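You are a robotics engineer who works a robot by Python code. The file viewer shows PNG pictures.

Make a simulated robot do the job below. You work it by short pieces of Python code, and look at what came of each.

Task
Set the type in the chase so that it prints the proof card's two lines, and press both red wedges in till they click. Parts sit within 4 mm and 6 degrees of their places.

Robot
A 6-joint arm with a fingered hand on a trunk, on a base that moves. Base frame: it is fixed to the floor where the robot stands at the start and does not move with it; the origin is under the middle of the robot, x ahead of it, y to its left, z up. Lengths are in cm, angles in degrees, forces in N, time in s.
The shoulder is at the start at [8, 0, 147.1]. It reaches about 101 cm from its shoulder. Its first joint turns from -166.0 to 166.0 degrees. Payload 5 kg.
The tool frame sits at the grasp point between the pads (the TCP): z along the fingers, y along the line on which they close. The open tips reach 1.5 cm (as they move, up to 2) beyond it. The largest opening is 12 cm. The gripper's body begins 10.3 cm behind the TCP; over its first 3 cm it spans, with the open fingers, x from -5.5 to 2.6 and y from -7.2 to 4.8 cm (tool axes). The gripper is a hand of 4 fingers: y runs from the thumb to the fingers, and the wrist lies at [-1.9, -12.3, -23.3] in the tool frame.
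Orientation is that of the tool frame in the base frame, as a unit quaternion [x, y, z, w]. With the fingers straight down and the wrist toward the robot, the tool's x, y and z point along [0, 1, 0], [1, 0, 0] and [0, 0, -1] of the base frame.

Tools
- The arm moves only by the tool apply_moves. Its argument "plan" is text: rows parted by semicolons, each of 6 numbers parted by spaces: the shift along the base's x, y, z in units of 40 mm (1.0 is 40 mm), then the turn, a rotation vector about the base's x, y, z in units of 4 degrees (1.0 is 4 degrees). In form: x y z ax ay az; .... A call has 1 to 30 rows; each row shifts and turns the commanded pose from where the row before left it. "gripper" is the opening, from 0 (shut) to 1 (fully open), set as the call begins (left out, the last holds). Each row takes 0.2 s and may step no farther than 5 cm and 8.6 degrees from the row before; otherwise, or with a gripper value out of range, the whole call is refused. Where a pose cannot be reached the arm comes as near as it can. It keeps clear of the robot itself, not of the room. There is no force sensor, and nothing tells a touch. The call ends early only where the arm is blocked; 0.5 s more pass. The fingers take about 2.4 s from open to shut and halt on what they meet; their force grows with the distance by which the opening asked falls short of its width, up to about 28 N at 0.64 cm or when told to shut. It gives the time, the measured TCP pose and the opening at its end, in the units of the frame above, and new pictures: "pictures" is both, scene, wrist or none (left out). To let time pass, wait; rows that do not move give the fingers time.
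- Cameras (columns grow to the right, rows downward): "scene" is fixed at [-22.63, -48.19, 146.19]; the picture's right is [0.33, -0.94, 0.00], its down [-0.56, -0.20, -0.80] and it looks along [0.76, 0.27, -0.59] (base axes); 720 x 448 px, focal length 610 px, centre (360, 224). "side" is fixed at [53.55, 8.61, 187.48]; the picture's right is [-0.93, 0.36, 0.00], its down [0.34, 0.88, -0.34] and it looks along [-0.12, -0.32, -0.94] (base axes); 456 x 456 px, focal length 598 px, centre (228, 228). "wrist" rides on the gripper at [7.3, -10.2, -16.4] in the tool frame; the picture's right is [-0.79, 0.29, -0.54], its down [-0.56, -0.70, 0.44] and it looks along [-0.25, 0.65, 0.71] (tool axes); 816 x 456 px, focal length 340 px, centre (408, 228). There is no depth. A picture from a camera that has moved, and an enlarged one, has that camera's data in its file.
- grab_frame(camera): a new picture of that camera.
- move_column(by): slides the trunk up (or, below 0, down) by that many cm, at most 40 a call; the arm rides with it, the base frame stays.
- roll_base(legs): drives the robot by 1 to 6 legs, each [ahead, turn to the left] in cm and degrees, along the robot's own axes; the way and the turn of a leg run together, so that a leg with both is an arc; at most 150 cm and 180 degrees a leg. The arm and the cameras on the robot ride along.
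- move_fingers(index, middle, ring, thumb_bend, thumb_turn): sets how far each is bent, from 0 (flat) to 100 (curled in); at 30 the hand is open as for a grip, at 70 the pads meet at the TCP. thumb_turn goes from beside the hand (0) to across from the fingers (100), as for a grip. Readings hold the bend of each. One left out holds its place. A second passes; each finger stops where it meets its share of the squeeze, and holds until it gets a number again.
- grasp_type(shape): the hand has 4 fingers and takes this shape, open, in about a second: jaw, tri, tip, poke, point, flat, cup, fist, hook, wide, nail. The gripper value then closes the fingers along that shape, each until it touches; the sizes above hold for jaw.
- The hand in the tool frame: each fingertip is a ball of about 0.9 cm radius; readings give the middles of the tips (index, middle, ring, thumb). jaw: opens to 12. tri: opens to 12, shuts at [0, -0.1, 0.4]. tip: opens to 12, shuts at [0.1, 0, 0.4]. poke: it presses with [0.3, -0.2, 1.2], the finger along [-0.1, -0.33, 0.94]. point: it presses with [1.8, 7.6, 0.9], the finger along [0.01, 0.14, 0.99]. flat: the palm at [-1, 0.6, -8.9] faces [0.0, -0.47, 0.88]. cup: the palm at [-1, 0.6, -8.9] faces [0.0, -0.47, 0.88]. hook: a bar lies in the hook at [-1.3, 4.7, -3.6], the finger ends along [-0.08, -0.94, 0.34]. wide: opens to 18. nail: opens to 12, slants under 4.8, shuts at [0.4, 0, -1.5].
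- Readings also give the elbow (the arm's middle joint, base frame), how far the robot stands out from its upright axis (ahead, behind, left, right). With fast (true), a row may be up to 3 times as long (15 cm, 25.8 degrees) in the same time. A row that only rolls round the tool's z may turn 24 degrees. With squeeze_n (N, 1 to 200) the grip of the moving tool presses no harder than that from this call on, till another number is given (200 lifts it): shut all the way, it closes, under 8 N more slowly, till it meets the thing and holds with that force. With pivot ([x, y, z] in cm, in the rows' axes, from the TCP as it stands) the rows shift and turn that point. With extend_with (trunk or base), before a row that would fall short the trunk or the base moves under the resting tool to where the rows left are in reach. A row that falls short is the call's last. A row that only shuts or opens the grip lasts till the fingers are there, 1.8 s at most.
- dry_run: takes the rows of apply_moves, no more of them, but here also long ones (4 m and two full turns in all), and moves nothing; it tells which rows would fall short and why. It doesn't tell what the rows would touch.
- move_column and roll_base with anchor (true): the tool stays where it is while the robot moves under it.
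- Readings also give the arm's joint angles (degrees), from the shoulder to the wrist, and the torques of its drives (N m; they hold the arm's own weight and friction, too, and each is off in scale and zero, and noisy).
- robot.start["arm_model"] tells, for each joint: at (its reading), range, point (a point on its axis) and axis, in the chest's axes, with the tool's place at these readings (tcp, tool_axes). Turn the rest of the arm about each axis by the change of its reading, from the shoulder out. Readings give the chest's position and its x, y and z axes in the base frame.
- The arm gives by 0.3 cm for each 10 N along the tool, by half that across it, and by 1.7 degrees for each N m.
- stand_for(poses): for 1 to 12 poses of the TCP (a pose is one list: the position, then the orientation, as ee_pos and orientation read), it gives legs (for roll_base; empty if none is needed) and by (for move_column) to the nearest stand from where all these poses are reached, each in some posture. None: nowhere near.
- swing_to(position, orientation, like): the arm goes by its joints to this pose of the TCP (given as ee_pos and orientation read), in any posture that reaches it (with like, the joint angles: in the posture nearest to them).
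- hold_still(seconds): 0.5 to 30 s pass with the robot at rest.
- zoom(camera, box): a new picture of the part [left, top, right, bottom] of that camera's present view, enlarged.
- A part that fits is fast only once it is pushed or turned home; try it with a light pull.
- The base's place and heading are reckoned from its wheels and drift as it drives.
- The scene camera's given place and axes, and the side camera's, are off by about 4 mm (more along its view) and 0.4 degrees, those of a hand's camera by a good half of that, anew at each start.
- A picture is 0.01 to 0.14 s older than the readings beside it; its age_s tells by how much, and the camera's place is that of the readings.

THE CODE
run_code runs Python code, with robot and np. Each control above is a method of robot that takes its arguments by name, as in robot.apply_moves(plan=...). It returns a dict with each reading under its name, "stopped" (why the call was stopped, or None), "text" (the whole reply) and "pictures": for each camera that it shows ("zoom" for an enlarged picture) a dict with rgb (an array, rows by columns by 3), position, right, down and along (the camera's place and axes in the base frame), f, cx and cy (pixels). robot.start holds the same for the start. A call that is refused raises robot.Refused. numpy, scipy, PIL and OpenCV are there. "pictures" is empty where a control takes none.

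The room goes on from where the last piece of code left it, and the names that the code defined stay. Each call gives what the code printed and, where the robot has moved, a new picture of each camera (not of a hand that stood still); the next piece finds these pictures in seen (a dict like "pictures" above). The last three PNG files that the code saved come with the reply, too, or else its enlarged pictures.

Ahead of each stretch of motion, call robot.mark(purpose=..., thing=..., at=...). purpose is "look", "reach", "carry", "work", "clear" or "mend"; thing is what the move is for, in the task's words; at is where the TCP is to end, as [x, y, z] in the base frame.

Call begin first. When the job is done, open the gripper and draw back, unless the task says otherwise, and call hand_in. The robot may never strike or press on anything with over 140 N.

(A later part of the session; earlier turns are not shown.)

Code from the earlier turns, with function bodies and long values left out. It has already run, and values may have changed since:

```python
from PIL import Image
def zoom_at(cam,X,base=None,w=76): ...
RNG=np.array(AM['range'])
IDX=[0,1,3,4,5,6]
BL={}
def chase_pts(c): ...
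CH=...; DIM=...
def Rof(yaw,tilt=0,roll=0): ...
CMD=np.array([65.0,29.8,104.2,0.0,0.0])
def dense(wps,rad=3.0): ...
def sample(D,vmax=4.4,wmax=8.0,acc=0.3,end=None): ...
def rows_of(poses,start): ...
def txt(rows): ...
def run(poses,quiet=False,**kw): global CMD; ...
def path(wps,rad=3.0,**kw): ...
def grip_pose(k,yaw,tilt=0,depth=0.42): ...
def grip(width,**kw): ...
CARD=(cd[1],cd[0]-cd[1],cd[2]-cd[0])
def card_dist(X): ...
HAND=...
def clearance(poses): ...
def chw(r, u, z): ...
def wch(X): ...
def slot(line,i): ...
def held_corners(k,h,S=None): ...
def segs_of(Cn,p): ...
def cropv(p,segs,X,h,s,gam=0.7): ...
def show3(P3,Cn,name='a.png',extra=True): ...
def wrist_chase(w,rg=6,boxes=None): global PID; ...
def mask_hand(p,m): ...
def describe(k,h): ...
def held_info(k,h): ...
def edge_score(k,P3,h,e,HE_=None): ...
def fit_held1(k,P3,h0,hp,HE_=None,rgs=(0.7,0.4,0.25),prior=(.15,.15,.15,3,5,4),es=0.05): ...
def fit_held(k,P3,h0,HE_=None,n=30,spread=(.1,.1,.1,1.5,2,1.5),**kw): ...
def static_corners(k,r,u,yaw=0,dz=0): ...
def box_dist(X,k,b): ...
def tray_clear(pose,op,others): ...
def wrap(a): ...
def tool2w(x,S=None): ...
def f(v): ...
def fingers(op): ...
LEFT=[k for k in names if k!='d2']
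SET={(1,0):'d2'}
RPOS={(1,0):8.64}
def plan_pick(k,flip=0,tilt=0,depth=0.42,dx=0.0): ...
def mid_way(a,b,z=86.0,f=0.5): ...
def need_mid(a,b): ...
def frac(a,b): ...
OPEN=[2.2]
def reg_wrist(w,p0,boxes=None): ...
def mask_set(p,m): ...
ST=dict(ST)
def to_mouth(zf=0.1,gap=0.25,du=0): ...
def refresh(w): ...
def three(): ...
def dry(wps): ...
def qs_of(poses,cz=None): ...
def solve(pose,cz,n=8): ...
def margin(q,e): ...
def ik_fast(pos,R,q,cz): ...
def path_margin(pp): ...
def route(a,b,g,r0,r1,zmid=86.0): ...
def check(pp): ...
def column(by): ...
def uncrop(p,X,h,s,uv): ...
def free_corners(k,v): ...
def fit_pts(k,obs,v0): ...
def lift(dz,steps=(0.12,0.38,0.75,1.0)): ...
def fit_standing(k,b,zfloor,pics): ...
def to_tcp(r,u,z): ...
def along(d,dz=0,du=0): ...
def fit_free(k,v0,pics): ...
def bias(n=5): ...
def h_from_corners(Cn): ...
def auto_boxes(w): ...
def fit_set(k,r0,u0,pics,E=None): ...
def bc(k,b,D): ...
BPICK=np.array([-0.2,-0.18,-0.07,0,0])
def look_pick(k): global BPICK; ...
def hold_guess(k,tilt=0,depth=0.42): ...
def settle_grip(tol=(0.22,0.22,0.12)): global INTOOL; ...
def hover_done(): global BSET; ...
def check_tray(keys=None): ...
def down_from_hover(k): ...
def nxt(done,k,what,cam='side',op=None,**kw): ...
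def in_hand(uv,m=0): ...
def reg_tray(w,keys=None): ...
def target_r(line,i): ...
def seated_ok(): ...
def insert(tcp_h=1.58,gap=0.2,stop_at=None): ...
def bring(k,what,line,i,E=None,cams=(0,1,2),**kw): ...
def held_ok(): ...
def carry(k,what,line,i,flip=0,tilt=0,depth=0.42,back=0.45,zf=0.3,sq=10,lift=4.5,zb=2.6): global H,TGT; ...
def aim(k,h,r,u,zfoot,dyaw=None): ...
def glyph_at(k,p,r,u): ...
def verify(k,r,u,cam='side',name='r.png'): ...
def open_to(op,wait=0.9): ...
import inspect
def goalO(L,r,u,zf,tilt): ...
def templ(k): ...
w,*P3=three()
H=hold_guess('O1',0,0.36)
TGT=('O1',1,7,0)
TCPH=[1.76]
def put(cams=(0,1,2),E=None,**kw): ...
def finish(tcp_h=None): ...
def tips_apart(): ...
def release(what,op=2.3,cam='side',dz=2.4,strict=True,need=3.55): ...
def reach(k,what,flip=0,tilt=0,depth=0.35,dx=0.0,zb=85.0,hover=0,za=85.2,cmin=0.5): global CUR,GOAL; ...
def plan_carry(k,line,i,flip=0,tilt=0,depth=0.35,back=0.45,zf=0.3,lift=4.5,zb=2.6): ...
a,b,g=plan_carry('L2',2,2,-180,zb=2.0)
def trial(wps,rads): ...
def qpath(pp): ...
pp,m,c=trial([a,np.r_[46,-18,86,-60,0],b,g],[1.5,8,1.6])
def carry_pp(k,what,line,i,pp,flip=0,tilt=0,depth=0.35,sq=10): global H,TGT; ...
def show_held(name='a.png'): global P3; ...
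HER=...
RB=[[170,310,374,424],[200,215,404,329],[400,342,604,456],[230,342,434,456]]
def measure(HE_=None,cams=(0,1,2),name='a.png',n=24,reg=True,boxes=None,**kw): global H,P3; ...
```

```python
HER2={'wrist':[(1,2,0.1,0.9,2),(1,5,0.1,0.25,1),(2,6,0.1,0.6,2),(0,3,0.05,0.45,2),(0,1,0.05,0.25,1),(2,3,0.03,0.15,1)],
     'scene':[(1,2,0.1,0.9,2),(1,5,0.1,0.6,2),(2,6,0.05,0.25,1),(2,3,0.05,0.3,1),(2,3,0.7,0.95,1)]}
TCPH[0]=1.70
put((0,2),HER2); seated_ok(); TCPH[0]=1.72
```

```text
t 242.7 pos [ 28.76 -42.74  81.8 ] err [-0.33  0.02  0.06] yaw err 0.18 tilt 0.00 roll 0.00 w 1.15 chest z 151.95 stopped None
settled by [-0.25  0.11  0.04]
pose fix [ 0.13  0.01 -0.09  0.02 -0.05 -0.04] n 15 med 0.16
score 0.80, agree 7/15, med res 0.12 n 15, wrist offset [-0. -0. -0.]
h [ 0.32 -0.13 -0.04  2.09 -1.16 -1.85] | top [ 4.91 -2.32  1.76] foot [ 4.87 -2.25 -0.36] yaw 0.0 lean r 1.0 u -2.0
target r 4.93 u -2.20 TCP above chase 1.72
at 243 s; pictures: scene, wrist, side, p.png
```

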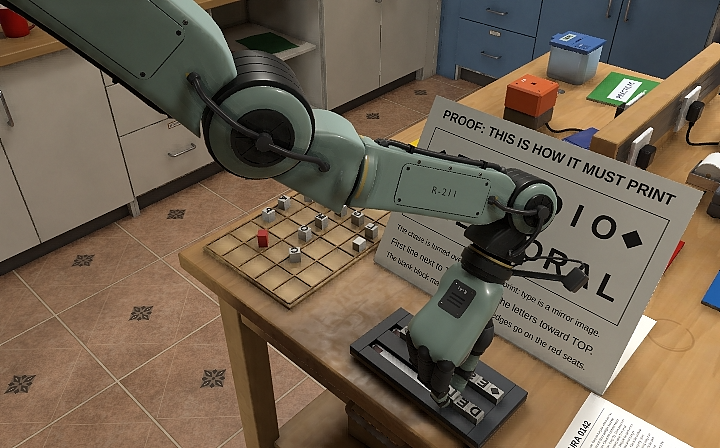

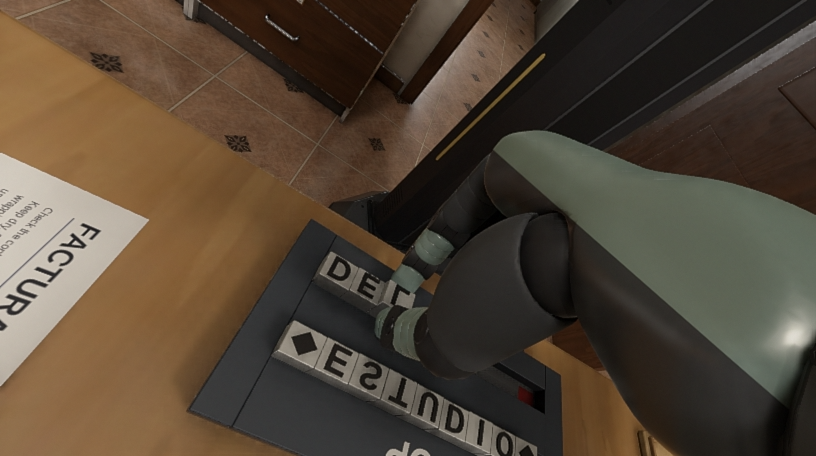

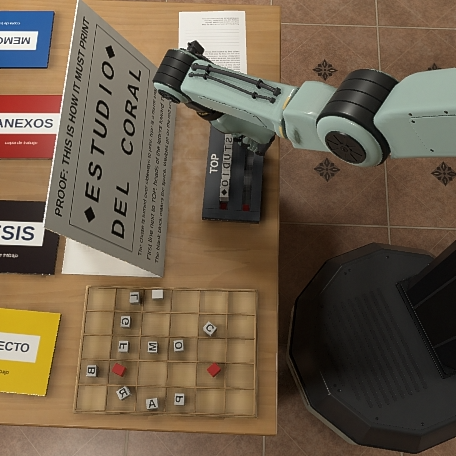

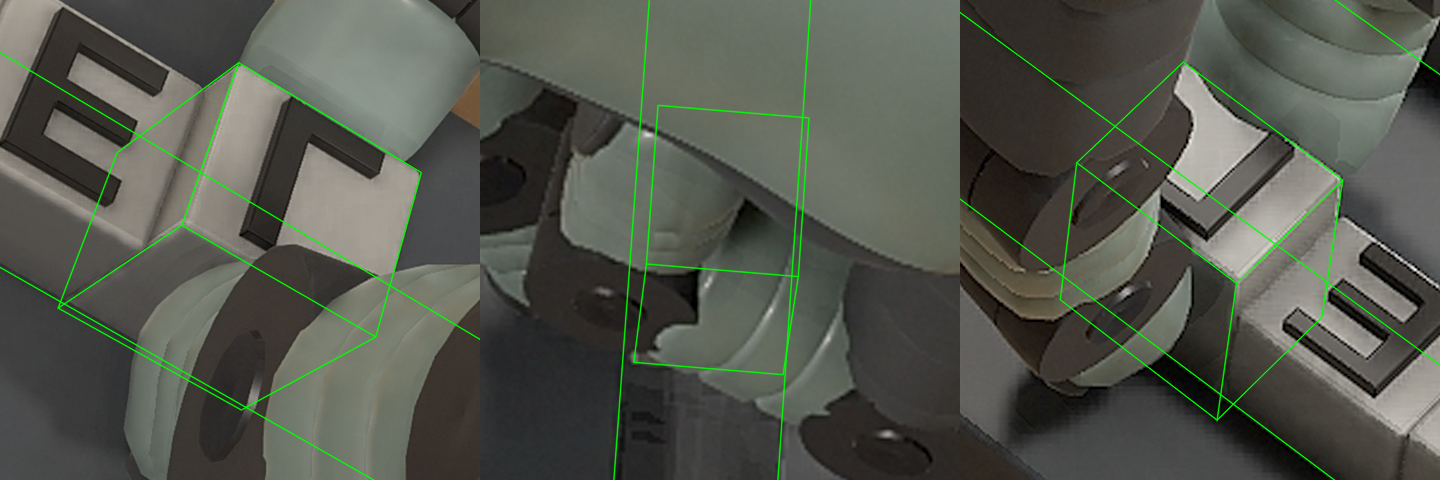

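```python
k,line,i,flip=TGT
robot.mark(purpose='clear',thing='sort L',at=list(CMD[:3]+[0,0,2.2]))
open_to(2.3,0.5)
ok,r1,im1=verify(k,4.92,-2.2,'scene')
w,*P3=three(); Cs=static_corners(k,4.92,-2.2)
reg_wrist(w,P3[0],RB)
Image.fromarray(np.hstack([cropv(p,segs_of(Cs,p),Cs.mean(0),hh,s) for p,hh,s in zip(P3,(200,75,100),(1.2,3.2,2.4))])).save('r.png')
print(glyph_at(k,P3[0],4.92,-2.2))
g=grip_pose('sp',BL['sp'][2],15,0.25)
for tl in (10,15,20,25,30):
    g=grip_pose('sp',BL['sp'][2],tl,0.25); print(tl,clearance(np.array([g,g+[0,0,2,0,0],g+[0,0,4,0,0]])).round(1),tray_clear(g,2.3,[o for o in LEFT if o!='sp']))
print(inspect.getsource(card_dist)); print(HAND.round(1).tolist())
```

```text
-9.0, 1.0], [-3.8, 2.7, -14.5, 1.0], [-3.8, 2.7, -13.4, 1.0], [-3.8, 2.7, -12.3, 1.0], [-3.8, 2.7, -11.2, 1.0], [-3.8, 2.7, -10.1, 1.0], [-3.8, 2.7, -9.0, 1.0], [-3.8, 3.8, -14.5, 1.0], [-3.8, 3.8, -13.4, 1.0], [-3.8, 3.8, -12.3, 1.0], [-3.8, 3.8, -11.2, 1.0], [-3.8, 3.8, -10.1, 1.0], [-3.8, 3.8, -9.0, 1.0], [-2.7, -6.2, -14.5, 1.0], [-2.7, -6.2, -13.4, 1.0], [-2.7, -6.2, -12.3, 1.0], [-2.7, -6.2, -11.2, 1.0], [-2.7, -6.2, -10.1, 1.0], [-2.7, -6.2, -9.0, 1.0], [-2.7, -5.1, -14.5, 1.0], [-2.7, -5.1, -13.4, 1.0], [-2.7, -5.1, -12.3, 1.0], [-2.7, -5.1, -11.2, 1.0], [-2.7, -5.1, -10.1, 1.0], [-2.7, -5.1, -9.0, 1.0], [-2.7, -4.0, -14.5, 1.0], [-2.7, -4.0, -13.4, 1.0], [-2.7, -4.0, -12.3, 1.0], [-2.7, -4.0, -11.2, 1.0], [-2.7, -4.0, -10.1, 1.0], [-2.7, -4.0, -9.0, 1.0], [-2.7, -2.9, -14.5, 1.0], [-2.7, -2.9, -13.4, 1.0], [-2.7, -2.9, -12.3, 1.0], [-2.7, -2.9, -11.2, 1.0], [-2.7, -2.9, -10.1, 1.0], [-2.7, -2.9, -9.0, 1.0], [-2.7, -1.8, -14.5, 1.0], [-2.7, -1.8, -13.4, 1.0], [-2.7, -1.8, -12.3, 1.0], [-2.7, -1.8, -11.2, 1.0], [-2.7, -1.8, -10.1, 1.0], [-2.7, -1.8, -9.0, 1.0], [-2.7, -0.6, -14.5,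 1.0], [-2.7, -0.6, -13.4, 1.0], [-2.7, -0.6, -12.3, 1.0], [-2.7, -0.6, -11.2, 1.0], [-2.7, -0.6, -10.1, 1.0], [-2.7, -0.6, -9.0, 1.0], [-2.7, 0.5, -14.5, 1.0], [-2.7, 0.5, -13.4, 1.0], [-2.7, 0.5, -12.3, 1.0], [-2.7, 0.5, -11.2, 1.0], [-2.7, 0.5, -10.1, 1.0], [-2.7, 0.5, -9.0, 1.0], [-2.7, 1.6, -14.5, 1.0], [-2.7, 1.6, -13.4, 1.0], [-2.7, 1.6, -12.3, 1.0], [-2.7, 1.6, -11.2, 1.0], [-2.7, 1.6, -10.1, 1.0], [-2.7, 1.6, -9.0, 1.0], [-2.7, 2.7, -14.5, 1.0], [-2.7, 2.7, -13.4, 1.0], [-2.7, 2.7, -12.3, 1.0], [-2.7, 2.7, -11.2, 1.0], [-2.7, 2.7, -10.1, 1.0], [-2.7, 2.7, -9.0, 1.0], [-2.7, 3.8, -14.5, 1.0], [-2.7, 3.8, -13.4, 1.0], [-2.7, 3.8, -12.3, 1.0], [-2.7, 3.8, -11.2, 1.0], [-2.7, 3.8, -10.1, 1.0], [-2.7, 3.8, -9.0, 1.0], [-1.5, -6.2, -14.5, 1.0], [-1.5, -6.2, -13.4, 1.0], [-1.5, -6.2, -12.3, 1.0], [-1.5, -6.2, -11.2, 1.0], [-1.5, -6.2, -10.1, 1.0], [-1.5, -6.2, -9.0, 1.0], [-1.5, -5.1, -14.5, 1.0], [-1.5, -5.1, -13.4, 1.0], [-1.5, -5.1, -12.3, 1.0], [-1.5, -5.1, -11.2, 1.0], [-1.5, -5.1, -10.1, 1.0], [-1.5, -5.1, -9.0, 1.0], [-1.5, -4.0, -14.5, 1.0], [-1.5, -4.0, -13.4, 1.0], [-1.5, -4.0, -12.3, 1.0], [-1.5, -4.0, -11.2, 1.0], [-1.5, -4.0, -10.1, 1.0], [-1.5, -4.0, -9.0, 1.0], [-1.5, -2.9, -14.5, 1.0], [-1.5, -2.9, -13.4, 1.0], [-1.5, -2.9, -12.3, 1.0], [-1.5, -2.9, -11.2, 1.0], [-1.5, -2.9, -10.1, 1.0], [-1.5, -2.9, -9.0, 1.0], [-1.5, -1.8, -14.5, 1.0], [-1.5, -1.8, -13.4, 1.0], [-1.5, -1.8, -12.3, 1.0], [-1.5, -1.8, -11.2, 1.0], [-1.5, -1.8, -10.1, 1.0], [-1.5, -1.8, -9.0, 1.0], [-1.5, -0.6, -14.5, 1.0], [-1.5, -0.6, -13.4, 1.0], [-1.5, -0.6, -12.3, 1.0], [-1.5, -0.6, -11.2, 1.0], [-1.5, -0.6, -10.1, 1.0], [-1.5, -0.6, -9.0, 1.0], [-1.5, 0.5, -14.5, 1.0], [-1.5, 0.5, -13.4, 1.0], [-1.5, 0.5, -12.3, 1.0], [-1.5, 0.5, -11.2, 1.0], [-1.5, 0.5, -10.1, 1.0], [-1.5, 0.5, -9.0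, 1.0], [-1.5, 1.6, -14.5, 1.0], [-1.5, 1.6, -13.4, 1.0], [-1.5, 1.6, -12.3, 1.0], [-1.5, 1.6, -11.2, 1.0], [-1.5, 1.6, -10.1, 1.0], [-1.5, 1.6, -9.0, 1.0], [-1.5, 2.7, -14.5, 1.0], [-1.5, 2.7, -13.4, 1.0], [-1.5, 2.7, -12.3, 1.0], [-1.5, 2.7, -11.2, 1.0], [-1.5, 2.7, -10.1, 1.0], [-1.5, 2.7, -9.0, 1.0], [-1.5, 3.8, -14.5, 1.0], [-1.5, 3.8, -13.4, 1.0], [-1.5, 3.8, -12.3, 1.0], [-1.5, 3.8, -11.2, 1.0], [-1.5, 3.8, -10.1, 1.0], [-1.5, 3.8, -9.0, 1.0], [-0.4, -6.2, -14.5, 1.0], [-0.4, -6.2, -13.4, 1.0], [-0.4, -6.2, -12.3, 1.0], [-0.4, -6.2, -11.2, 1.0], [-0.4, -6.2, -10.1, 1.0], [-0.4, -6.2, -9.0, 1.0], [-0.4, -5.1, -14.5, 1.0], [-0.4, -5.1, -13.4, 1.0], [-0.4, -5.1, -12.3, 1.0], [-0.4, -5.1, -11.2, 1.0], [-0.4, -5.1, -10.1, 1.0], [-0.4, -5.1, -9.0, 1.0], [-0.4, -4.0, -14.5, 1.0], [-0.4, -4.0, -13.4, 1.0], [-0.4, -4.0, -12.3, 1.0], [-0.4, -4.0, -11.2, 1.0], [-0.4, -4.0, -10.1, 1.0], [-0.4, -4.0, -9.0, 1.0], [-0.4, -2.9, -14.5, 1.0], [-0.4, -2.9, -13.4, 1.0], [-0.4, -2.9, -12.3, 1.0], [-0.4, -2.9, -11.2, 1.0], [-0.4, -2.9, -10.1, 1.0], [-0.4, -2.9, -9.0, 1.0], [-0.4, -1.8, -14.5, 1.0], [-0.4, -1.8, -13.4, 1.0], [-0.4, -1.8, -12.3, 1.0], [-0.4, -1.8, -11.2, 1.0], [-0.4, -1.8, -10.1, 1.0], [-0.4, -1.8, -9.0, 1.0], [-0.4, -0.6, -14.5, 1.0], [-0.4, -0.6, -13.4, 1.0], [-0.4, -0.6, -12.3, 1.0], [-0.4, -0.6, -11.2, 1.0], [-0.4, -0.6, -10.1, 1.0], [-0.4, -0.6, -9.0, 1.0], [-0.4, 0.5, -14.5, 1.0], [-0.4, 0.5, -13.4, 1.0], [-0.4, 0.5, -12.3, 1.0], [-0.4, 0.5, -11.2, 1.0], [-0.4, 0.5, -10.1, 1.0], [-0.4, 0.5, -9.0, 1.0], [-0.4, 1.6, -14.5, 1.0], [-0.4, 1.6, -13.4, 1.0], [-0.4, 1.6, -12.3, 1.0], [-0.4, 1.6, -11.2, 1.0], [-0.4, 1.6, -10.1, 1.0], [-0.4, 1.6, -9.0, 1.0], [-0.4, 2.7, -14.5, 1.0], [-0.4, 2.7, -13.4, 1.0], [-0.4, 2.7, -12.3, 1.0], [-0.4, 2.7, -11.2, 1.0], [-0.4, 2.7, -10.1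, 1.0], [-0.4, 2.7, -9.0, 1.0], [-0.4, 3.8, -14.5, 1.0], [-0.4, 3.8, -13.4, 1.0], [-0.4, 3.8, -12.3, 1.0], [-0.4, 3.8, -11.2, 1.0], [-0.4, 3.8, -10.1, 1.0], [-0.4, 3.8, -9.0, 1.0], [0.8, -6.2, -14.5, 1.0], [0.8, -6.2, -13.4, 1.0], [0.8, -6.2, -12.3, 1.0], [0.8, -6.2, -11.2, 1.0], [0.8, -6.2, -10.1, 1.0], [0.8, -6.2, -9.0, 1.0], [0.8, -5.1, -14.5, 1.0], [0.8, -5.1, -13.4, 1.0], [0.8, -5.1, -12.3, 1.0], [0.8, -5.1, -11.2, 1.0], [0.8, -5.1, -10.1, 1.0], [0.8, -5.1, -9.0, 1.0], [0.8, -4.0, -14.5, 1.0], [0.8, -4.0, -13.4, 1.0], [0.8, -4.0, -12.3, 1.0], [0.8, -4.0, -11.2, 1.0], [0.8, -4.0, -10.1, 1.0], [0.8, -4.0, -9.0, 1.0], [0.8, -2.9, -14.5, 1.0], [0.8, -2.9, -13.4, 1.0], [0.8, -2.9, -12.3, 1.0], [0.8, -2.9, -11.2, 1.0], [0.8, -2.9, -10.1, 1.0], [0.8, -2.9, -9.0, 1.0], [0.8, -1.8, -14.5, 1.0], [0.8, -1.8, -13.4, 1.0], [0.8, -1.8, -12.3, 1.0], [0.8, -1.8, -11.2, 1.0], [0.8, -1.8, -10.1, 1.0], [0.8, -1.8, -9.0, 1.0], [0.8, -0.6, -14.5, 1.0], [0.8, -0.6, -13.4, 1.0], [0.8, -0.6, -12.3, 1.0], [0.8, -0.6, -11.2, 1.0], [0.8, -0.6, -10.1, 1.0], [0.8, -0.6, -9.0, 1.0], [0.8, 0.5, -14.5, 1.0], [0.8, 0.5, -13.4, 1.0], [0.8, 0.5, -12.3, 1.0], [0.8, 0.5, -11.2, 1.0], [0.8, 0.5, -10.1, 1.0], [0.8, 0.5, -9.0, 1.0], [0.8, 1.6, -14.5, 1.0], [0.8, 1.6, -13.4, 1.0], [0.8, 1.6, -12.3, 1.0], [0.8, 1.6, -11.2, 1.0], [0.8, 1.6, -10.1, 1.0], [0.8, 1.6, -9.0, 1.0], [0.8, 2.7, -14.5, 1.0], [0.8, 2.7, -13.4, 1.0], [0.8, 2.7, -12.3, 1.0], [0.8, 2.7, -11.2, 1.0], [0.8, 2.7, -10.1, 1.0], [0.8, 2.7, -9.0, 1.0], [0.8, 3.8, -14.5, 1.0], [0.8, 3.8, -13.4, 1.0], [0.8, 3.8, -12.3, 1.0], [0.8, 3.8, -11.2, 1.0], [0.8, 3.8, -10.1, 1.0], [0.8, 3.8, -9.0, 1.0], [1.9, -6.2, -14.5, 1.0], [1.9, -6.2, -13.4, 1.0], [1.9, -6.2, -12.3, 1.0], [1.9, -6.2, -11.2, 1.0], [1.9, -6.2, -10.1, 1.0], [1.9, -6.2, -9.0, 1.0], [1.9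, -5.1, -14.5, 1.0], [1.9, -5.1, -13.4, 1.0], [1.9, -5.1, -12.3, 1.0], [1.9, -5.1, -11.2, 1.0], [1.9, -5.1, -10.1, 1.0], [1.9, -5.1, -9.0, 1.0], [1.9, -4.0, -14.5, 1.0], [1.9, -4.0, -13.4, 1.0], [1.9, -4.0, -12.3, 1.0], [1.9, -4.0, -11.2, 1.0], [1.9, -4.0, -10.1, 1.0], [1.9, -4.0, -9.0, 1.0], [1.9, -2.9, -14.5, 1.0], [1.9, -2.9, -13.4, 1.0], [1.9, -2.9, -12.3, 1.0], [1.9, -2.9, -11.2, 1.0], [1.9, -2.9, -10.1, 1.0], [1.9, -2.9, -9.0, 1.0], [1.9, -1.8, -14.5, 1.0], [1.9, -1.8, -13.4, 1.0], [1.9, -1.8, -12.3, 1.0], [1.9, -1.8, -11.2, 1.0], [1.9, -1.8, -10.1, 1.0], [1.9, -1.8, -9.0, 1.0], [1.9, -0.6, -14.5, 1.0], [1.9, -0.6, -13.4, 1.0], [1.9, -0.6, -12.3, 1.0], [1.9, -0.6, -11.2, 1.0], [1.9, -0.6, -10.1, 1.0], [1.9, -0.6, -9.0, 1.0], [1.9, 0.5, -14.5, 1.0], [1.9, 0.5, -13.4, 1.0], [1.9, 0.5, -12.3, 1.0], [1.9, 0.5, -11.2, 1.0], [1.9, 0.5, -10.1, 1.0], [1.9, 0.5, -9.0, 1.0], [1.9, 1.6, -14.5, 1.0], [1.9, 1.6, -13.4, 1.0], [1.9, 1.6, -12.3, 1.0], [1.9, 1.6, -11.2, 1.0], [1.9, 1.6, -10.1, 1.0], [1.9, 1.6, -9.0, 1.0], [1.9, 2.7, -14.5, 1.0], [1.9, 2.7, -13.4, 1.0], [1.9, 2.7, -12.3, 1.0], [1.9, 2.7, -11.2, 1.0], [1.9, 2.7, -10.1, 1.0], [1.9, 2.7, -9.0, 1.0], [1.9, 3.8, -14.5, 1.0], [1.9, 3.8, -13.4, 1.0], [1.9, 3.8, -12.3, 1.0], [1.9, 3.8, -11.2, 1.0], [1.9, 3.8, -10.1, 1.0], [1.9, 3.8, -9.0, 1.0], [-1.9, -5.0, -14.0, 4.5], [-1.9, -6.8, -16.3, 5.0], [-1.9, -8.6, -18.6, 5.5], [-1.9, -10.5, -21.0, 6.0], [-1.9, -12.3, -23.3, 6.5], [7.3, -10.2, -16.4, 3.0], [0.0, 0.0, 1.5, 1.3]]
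at 245 s; pictures: scene, wrist, side, r.png
```

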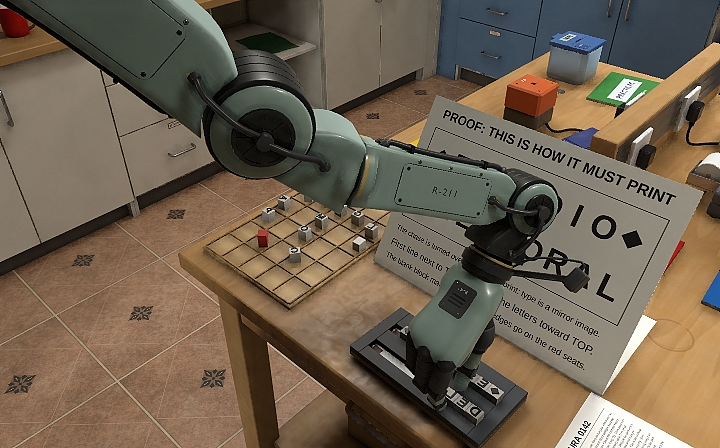

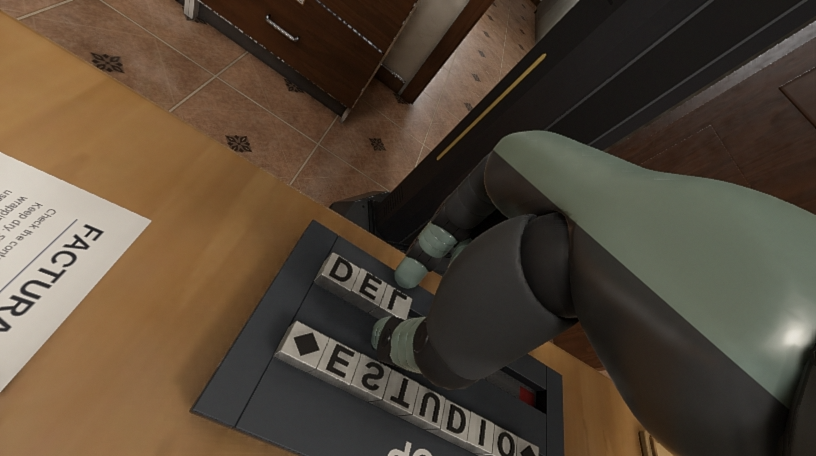

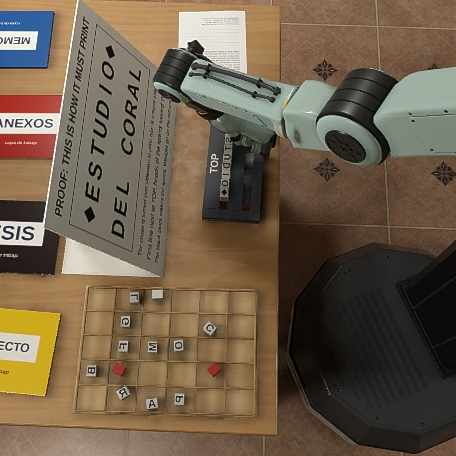

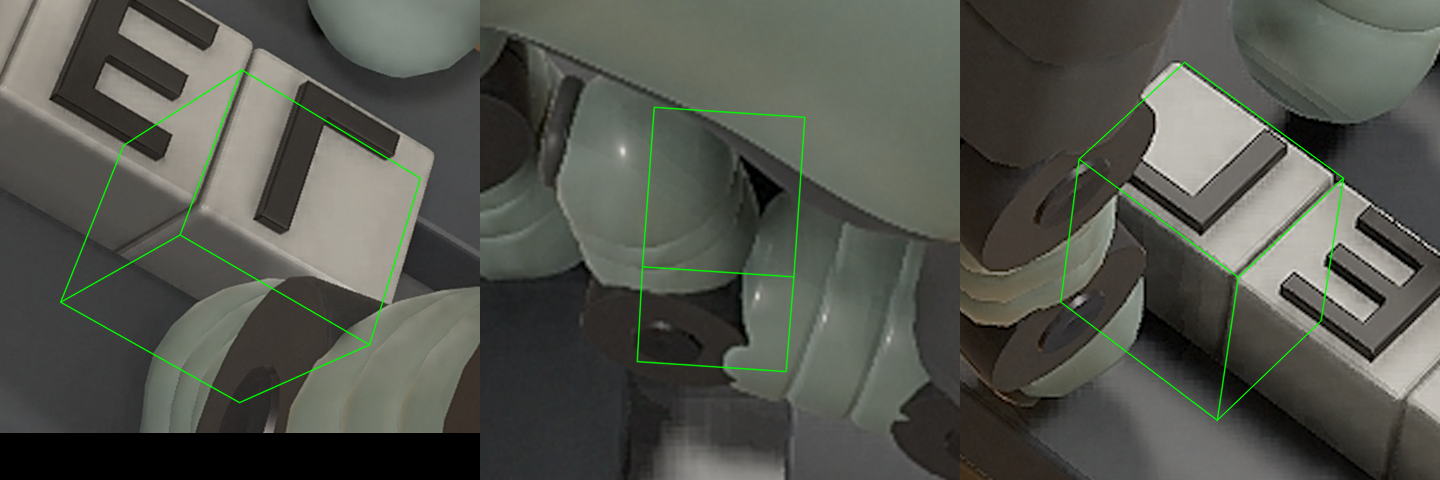

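```python
print(tips_apart(),ST['tips'][[0,3]].tolist())
for fl in (0,180):
  for tl in (-25,-15,0,10,15,20,25,30):
    g=grip_pose('sp',wrap(BL['sp'][2]+fl),tl,0.25)
    X=g[:3]+HAND[:,:3]@Rof(g[3],g[4]).T; d=card_dist(X)-HAND[:,3]; j=d.argmin()
    print(fl,tl,clearance(np.array([g,g+[0,0,2,0,0],g+[0,0,4,0,0]])).round(1),HAND[j].round(1),X[j].round(1),tray_clear(g,2.3,[o for o in LEFT if o!='sp'])[0],round(margin(*solve(g,152))))
```

```text
4.26 [[0.09, 2.11, 0.54], [0.01, -2.15, 0.34]]
0 -25 [-1.2 -0.4  0.3] [ 0.8  4.3 -6.4  1.2] [ 58.1 -25.6  86.3] (2.21, 'L1') -99
0 -15 [-0.8  0.2  1.2] [ 0.5  3.9 -1.9  1.1] [ 55.9 -24.4  82.6] (2.42, 'L1') 3
0 0 [-0.3  0.6  1.6] [ 0.4  3.6 -1.3  1.1] [ 55.3 -23.9  82.1] (2.57, 'L1') 18
0 10 [-0.1  0.8  1.8] [ 0.4  3.6 -1.3  1.1] [ 55.  -23.8  82.1] (2.58, 'L1') 22
0 15 [0.  0.9 1.8] [ 0.3  3.2 -0.9  1.1] [ 55.1 -23.4  81.7] (2.59, 'L1') 24
0 20 [0.1 1.  1.8] [ 0.3  3.2 -0.9  1.1] [ 54.9 -23.4  81.7] (2.59, 'L1') 25
0 25 [0.2 1.  1.9] [ 0.3  3.2 -0.9  1.1] [ 54.8 -23.3  81.7] (2.6, 'L1') 25
0 30 [0.2 1.1 1.9] [ 0.3  3.2 -0.9  1.1] [ 54.7 -23.3  81.6] (2.6, 'L1') 26
180 -25 [0.  0.8 1.6] [ 0.  -3.2 -0.6  1.2] [ 54.8 -23.3  81.4] (2.67, 'L1') 21
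180 -15 [-0.1  0.8  1.6] [ 0.  -3.2 -0.6  1.2] [ 55.  -23.3  81.4] (2.68, 'L1') 17
180 0 [-0.7  0.3  1.3] [-5.  -6.2 -9.   1. ] [ 59.  -27.9  89.8] (2.7, 'L1') 5
180 10 [-1.4 -0.8 -0.6] [ -1.9  -5.  -14.    4.5] [ 58.8 -26.5  94.2] (2.25, 'L1') -99
180 15 [-2.8 -1.8 -0.8] [ -1.9 -12.3 -23.3   6.5] [ 59.9 -34.6 102.8] (1.83, 'G') -99
180 20 [-4.8 -3.8 -2.9] [ -1.9 -12.3 -23.3   6.5] [ 61.7 -35.2 102. ] (1.38, 'G') -99
180 25 [-6.  -5.9 -4.9] [ -1.9 -12.3 -23.3   6.5] [ 63.5 -35.8 101.1] (0.91, 'G') -99
180 30 [-4.  -5.  -5.9] [ -1.9 -12.3 -23.3   6.5] [ 65.1 -36.4  99.9] (0.42, 'G') -99
at 245 s; pictures: none, as the robot has not moved
```

```python
print(np.round(CARD,1))
o,a,b=CARD
for z in (78.1,80,81,82,83,84,86): print((o+b*(z-o[2])/b[2]).round(1),(o+a+b*(z-o[2])/b[2]).round(1))
for tl in (0,10,15,20):
  for op in (2.0,2.3):
    g=grip_pose('sp',BL['sp'][2],tl,0.25); F=fingers(op); X=g[:3]+F[:,:3]@Rof(*g[3:]).T; d=card_dist(X)-F[:,3]; j=d.argmin(); print(tl,op,d.min().round(2),F[j].round(1))
X=np.array([55.5,-22.5,80.5]); pa=zoom_at('side',X,w=110); pb=zoom_at('scene',X,w=90)
segs=[(o,o+a),(o,o+b),(o+a,o+a+b)]
```

```text
[[ 54.1 -23.7  78.6]
 [ 13.6  -5.9  25.8]
 [-16.3 -37.9   0.4]]
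[75.6 26.4 78.1] [ 89.2  20.4 103.9]
[ -11.  -175.3   80. ] [   2.6 -181.3  105.8]
[ -56.6 -281.5   81. ] [ -43.  -287.4  106.8]
[-102.2 -387.7   82. ] [ -88.6 -393.6  107.8]
[-147.8 -493.9   83. ] [-134.1 -499.8  108.8]
[-193.3 -600.    84. ] [-179.7 -606.   109.8]
[-284.5 -812.4   86. ] [-270.9 -818.3  111.8]
0 2.0 0.33 [ 0.3  3.1 -1.7  1. ]
0 2.3 0.23 [ 0.2  3.1 -1.3  1. ]
10 2.0 0.52 [ 0.2  3.  -1.3  1. ]
10 2.3 0.41 [ 0.2  2.9 -1.   0.9]
15 2.0 0.59 [ 0.2  2.8 -1.   0.9]
15 2.3 0.48 [ 0.2  2.9 -1.   0.9]
20 2.0 0.65 [ 0.2  2.6 -0.8  0.9]
20 2.3 0.53 [ 0.2  2.8 -0.8  0.9]
at 245 s; pictures: 983_zoom.png, 984_zoom.png
```

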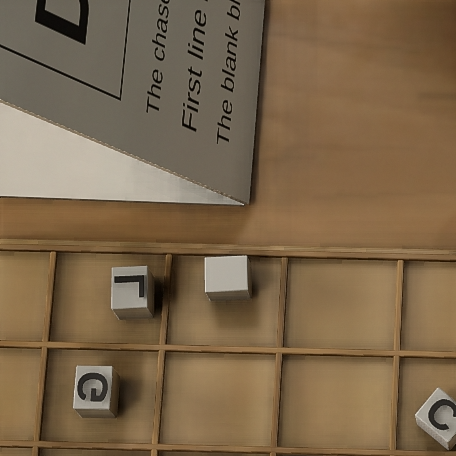

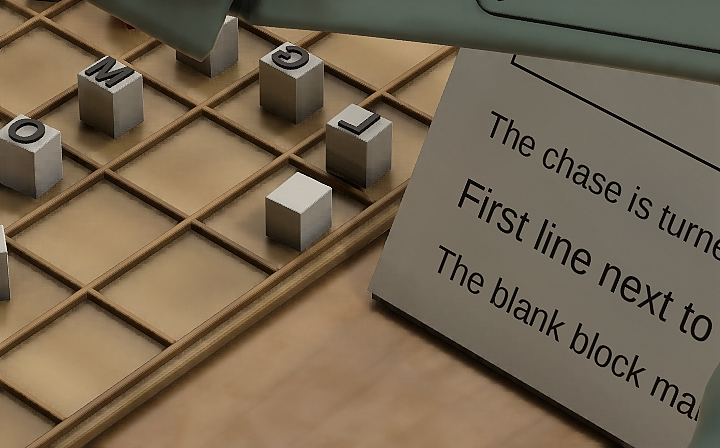

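```python
lift(2.2)
ok,r1,im2=verify('L2',4.92,-2.2,'scene'); Image.fromarray(im2).save('r.png')
SET[(2,2)]='L2'; RPOS[(2,2)]=4.91
BODY=HAND[HAND[:,2]<-3.3]
def clear_fine(pp,op):
    F=np.vstack([fingers(op),BODY]); return np.array([(card_dist(p[:3]+F[:,:3]@Rof(p[3],p[4]).T)-F[:,3]).min() for p in np.atleast_2d(pp)])
def check_fine(pp,op,cmin=0.4):
    sub=pp if len(pp)<=30 else pp[np.unique(np.linspace(0,len(pp)-1,30).round().astype(int))]
    d=robot.dry_run(plan=txt(rows_of(sub,CMD)))['text'].split('\n')[0]; c=clear_fine(pp,op); m=path_margin(pp)
    print(len(pp),'rows; card',c.round(1),'margin %.0f'%m.min(),d); assert 'every row is in reach' in d and c.min()>cmin and m.min()>1
check_tray()
CUR='sp'; GOAL=grip_pose('sp',BL['sp'][2],18,0.3); Rg=Rof(*GOAL[3:]); print(GOAL,Rg[:,2])
g=GOAL-BPICK; gh=g.copy(); gh[:3]-=1.9*Rg[:,2]
b=g.copy(); b[:3]+=[-4.0,1.2,4.6]
a=CMD+[0.3,0.6,0.9,5,0]
pp=path([a,np.r_[44,-22,85.6,-135,12],b,gh],[1.5,8,2.0]); pp=np.vstack([pp[:-1],pp[-2]+(pp[-1]-pp[-2])*0.75,pp[-1]])
check_fine(pp,2.0); print(pp.round(1))
```

```text
t 245.9 pos [ 28.68 -42.75  83.89] err [-0.41  0.01 -0.05] yaw err 0.18 tilt 0.10 roll -0.06 w 2.27 chest z 151.95 stopped None
face of L2 match 0.57 at r 4.86 u -2.20
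tray differs at []
[  55.96623586  -20.32229232   80.7139728  -108.45777401   18.        ] [ 0.29312031 -0.09783653 -0.95105652]
18 rows; card [10.5 10.8 10.8 10.8 10.2  9.8  9.8  9.9 10.3 10.4  9.7  8.7  7.5  5.7
  3.3  1.8  1.5  1.4] margin 3 every row is in reach
[[  29.2  -42.6   84.2 -205.9    0. ]
 [  29.6  -41.9   84.8 -201.9    0.2]
 [  30.9  -40.1   84.9 -195.7    1.2]
 [  32.5  -37.9   85.  -188.1    2.6]
 [  34.2  -35.6   85.1 -180.4    3.9]
 [  35.8  -33.3   85.2 -172.8    5.3]
 [  37.5  -31.    85.3 -165.1    6.6]
 [  39.1  -28.7   85.3 -157.5    8. ]
 [  40.8  -26.4   85.4 -149.8    9.4]
 [  42.5  -24.3   85.5 -142.2   10.8]
 [  44.4  -22.5   85.5 -134.6   12.2]
 [  46.5  -21.2   85.5 -127.    13.8]
 [  48.8  -20.4   85.4 -119.4   15.5]
 [  51.2  -19.6   85.3 -111.8   17.2]
 [  53.7  -19.6   84.  -108.5   18. ]
 [  55.2  -20.1   82.8 -108.5   18. ]
 [  55.5  -20.2   82.5 -108.5   18. ]
 [  55.7  -20.2   82.4 -108.5   18. ]]
at 246 s; pictures: scene, wrist, side, r.png
```

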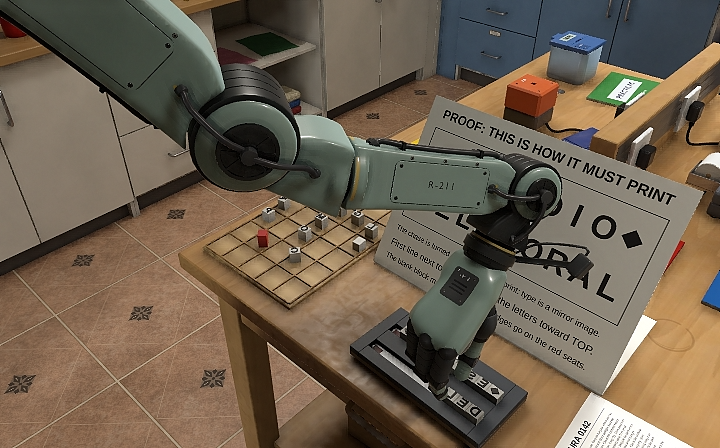

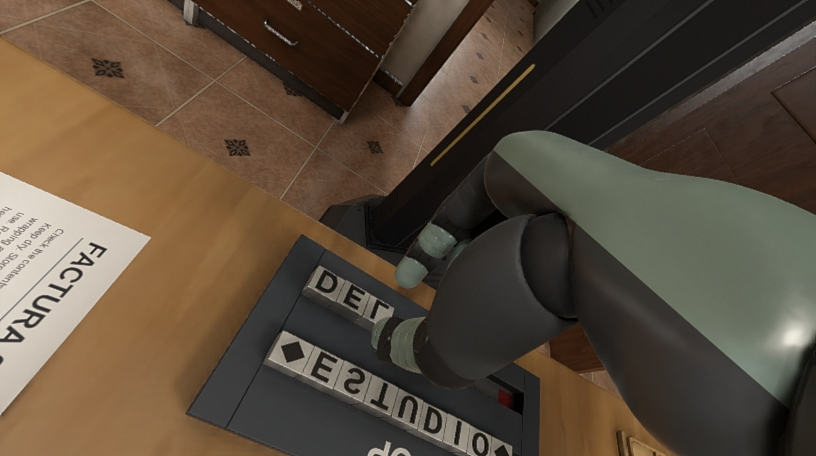

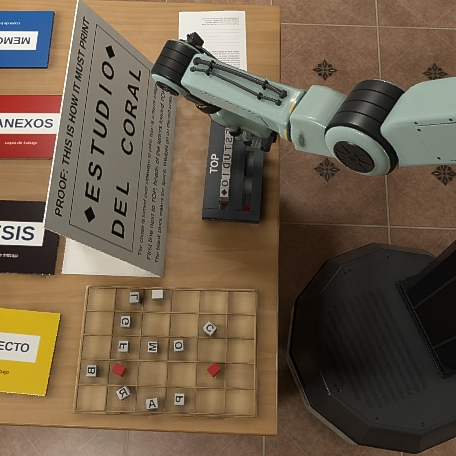

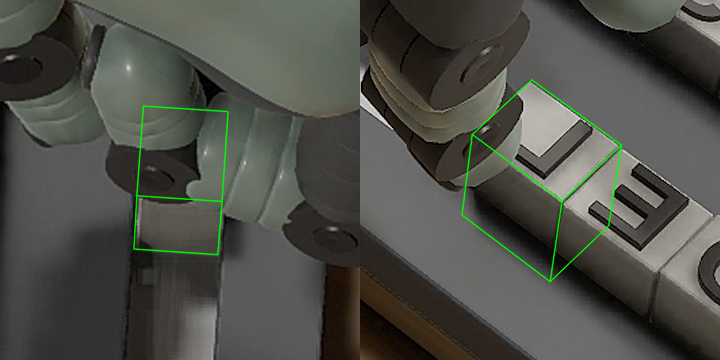

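```python
robot.mark(purpose='reach',thing='blank block',at=list(GOAL[:3]))
run(pp,gripper=1.98/12); OPEN[0]=1.98
w,*P3=three(); e,keys=reg_tray(w); print(e.round(2),keys)
Cs=bc('sp',BL['sp'],DIM); o,a_,b_=CARD
Image.fromarray(np.hstack([cropv(p,segs_of(Cs,p)+[(o,o+a_*0.3)],Cs.mean(0),hh,s) for p,hh,s in zip(P3,(200,150,200),(1.2,1.6,1.2))])).save('a.png')
```

```text
t 249.7 pos [ 55.22 -20.28  82.46] err [-0.43 -0.07  0.03] yaw err 0.16 tilt 17.95 roll -0.02 w 1.78 chest z 151.95 stopped None
settled by [-0.09 -0.06  0.08]
[ 0.05  0.    0.01  0.02 -0.04 -0.02] ['G', 'L1']
at 250 s; pictures: scene, wrist, side, a.png
```

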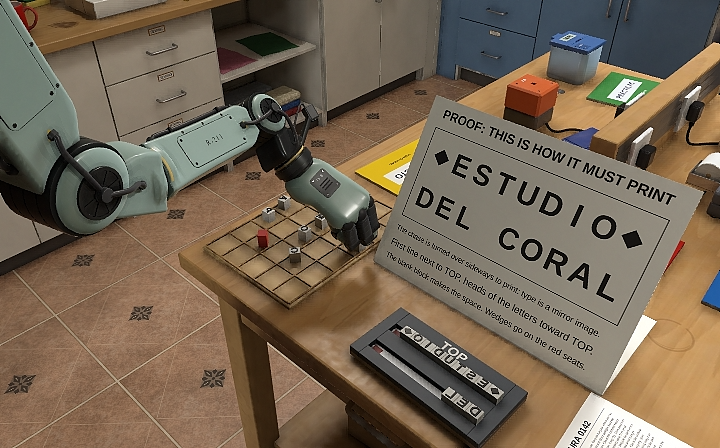

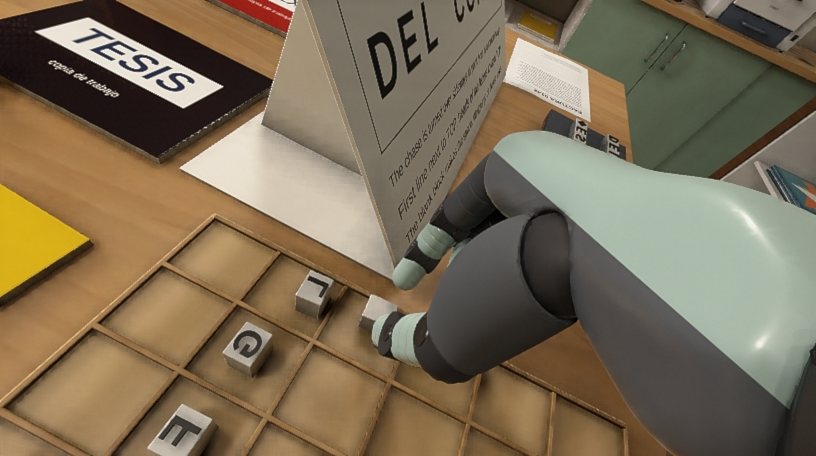

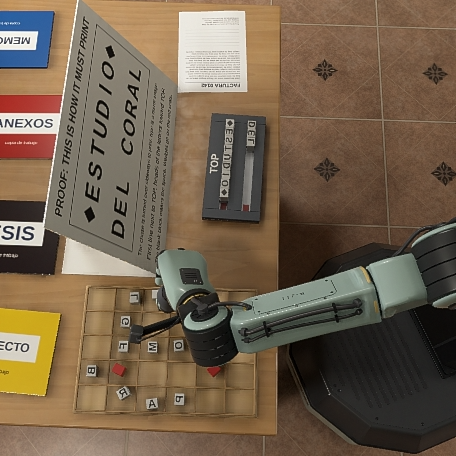

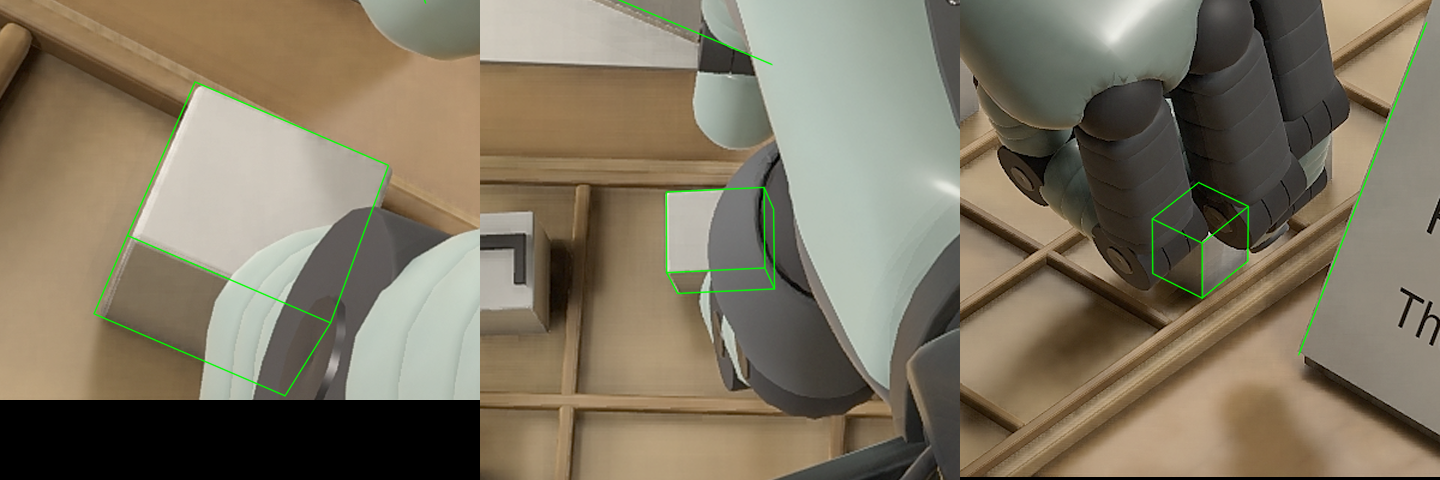

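```python
print(ST['tips'][[0,3]])
pos=ST['pos']+e[:3]; d=GOAL[:3]-pos+[0,0,0.02]; zt=Rg[:,2]; dl=d@zt; dp=d-dl*zt; print(d,dp)
pp=np.array([CMD+np.r_[dp*a+zt*dl*b,0,0] for a,b in [(1,0.12),(1,0.4),(1,0.72),(1,0.92),(1,1)]])
print(clear_fine(pp+np.r_[pos-CMD[:3],0,0],2.0).round(2))
run(pp)
w=look_pick('sp')
```

```text
[[ 0.16  1.9   0.52]
 [-0.01 -2.05  0.43]]
[ 0.78794852  0.01028765 -1.81308968] [0.21510117 0.20149037 0.04556764]
[1.5  1.22 0.9  0.7  0.62]
t 250.9 pos [ 55.99 -20.3   80.58] err [-0.45 -0.1  -0.03] yaw err 0.05 tilt 18.06 roll 0.01 w 1.78 chest z 151.95 stopped None
pose fix [ 0.12 -0.07  0.08  0.01 -0.03 -0.03] ['G', 'L1'] 
sort top in tool [ 0.14 -0.05  0.07] wanted [0.17 0.   0.13] model shift [-0.01  0.02 -0.21] tips [[0.16, 1.9, 0.52], [-0.01, -2.05, 0.43]]
strong edges 7
at 251 s; pictures: scene, wrist, side, a.png
```

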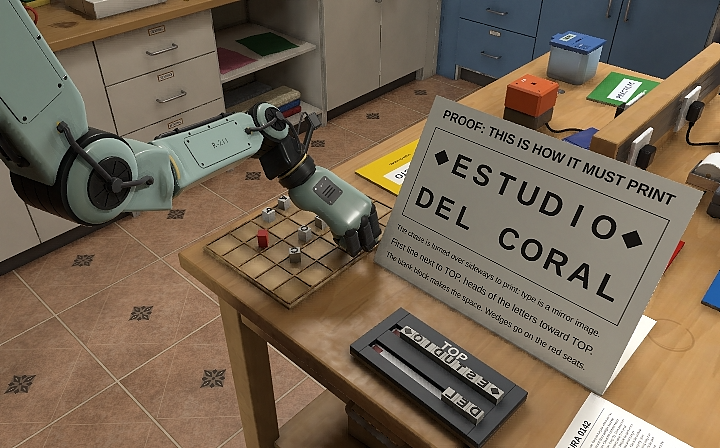

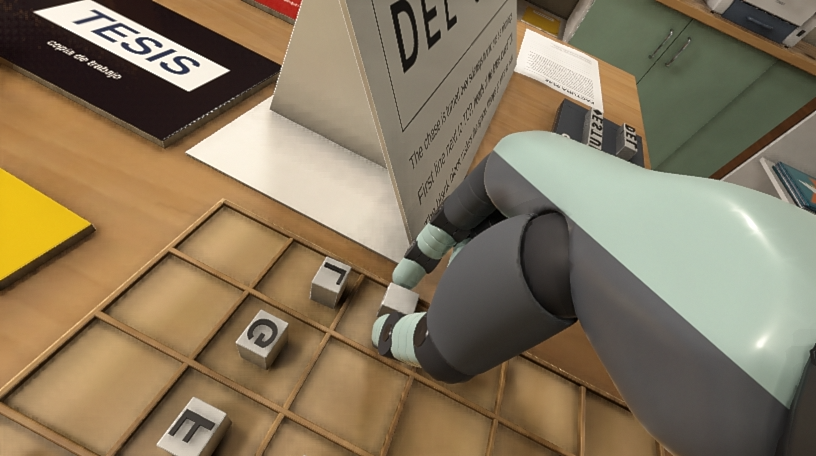

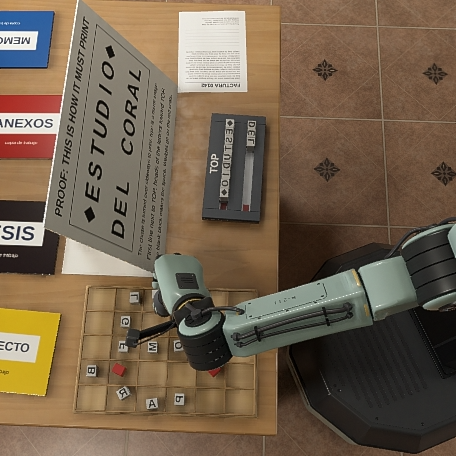

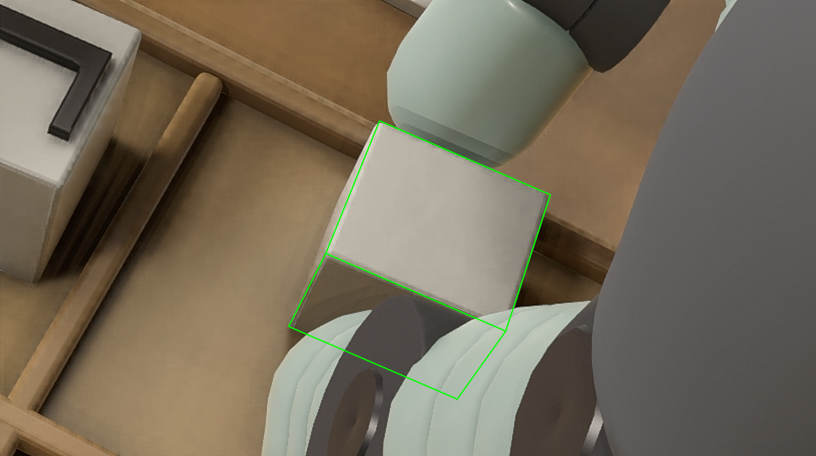

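```python
settle_grip(tol=(0.22,0.22,0.06))
a,b,g=plan_carry('sp',2,3,0,18,0.3,zb=2.8)
a=CMD.copy(); a[:3]+=-2.6*Rg[:,2]
a2=CMD.copy(); a2[:3]+=[-4.5,1.0,4.8]; a2[3]+=5
pp=path([a,a2,np.r_[42,-24,85.6,-70,18],b,g],[1.0,2.0,8,2.0]); pp=np.vstack([pp[:-1],pp[-2]+(pp[-1]-pp[-2])*0.75,pp[-1]])
check_fine(pp,1.6)
H=hold_guess('sp',18,0.3); TGT=('sp',2,3,0)
grip(0,squeeze_n=10); OPEN[0]=0; held_ok(); LEFT.remove('sp')
robot.mark(purpose='carry',thing='blank block',at=list(chw(target_r(2,3),-2.2,1.6)))
run(pp); held_ok()
show_held()
```

```text
t 251.3 pos [ 56.02 -20.16  80.65] err [-0.38 -0.02 -0.04] yaw err 0.05 tilt 18.06 roll 0.01 w 1.78 chest z 151.95 stopped None
16 rows; card [ 1.2  2.4  5.   6.4  7.7  9.  10.1 11.  11.5 11.8 12.2 12.6 12.7 11.9
 11.7 11.6] margin 3 every row is in reach
t 252.6 pos [ 56.02 -20.16  80.62] err [-0.38 -0.02 -0.07] yaw err 0.05 tilt 18.06 roll 0.01 w 1.09 chest z 151.95 stopped None
t 256.6 pos [ 29.38 -41.09  82.11] err [-0.49 -0.04  0.01] yaw err 0.08 tilt 17.76 roll -0.12 w 1.14 chest z 151.95 stopped None
settled by [ 0.12 -0.05 -0.01]
pose fix [ 0.01 -0.02  0.09 -0.04 -0.09 -0.04] n 81 med 0.19
h [  0.15   0.     0.15   0.4  -18.    -1.  ] | top [ 2.7  -2.27  2.05] foot [ 2.71 -2.28  0.3 ] yaw -0.3 lean r -0.2 u 0.0
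at 257 s; pictures: scene, wrist, side, a.png
```

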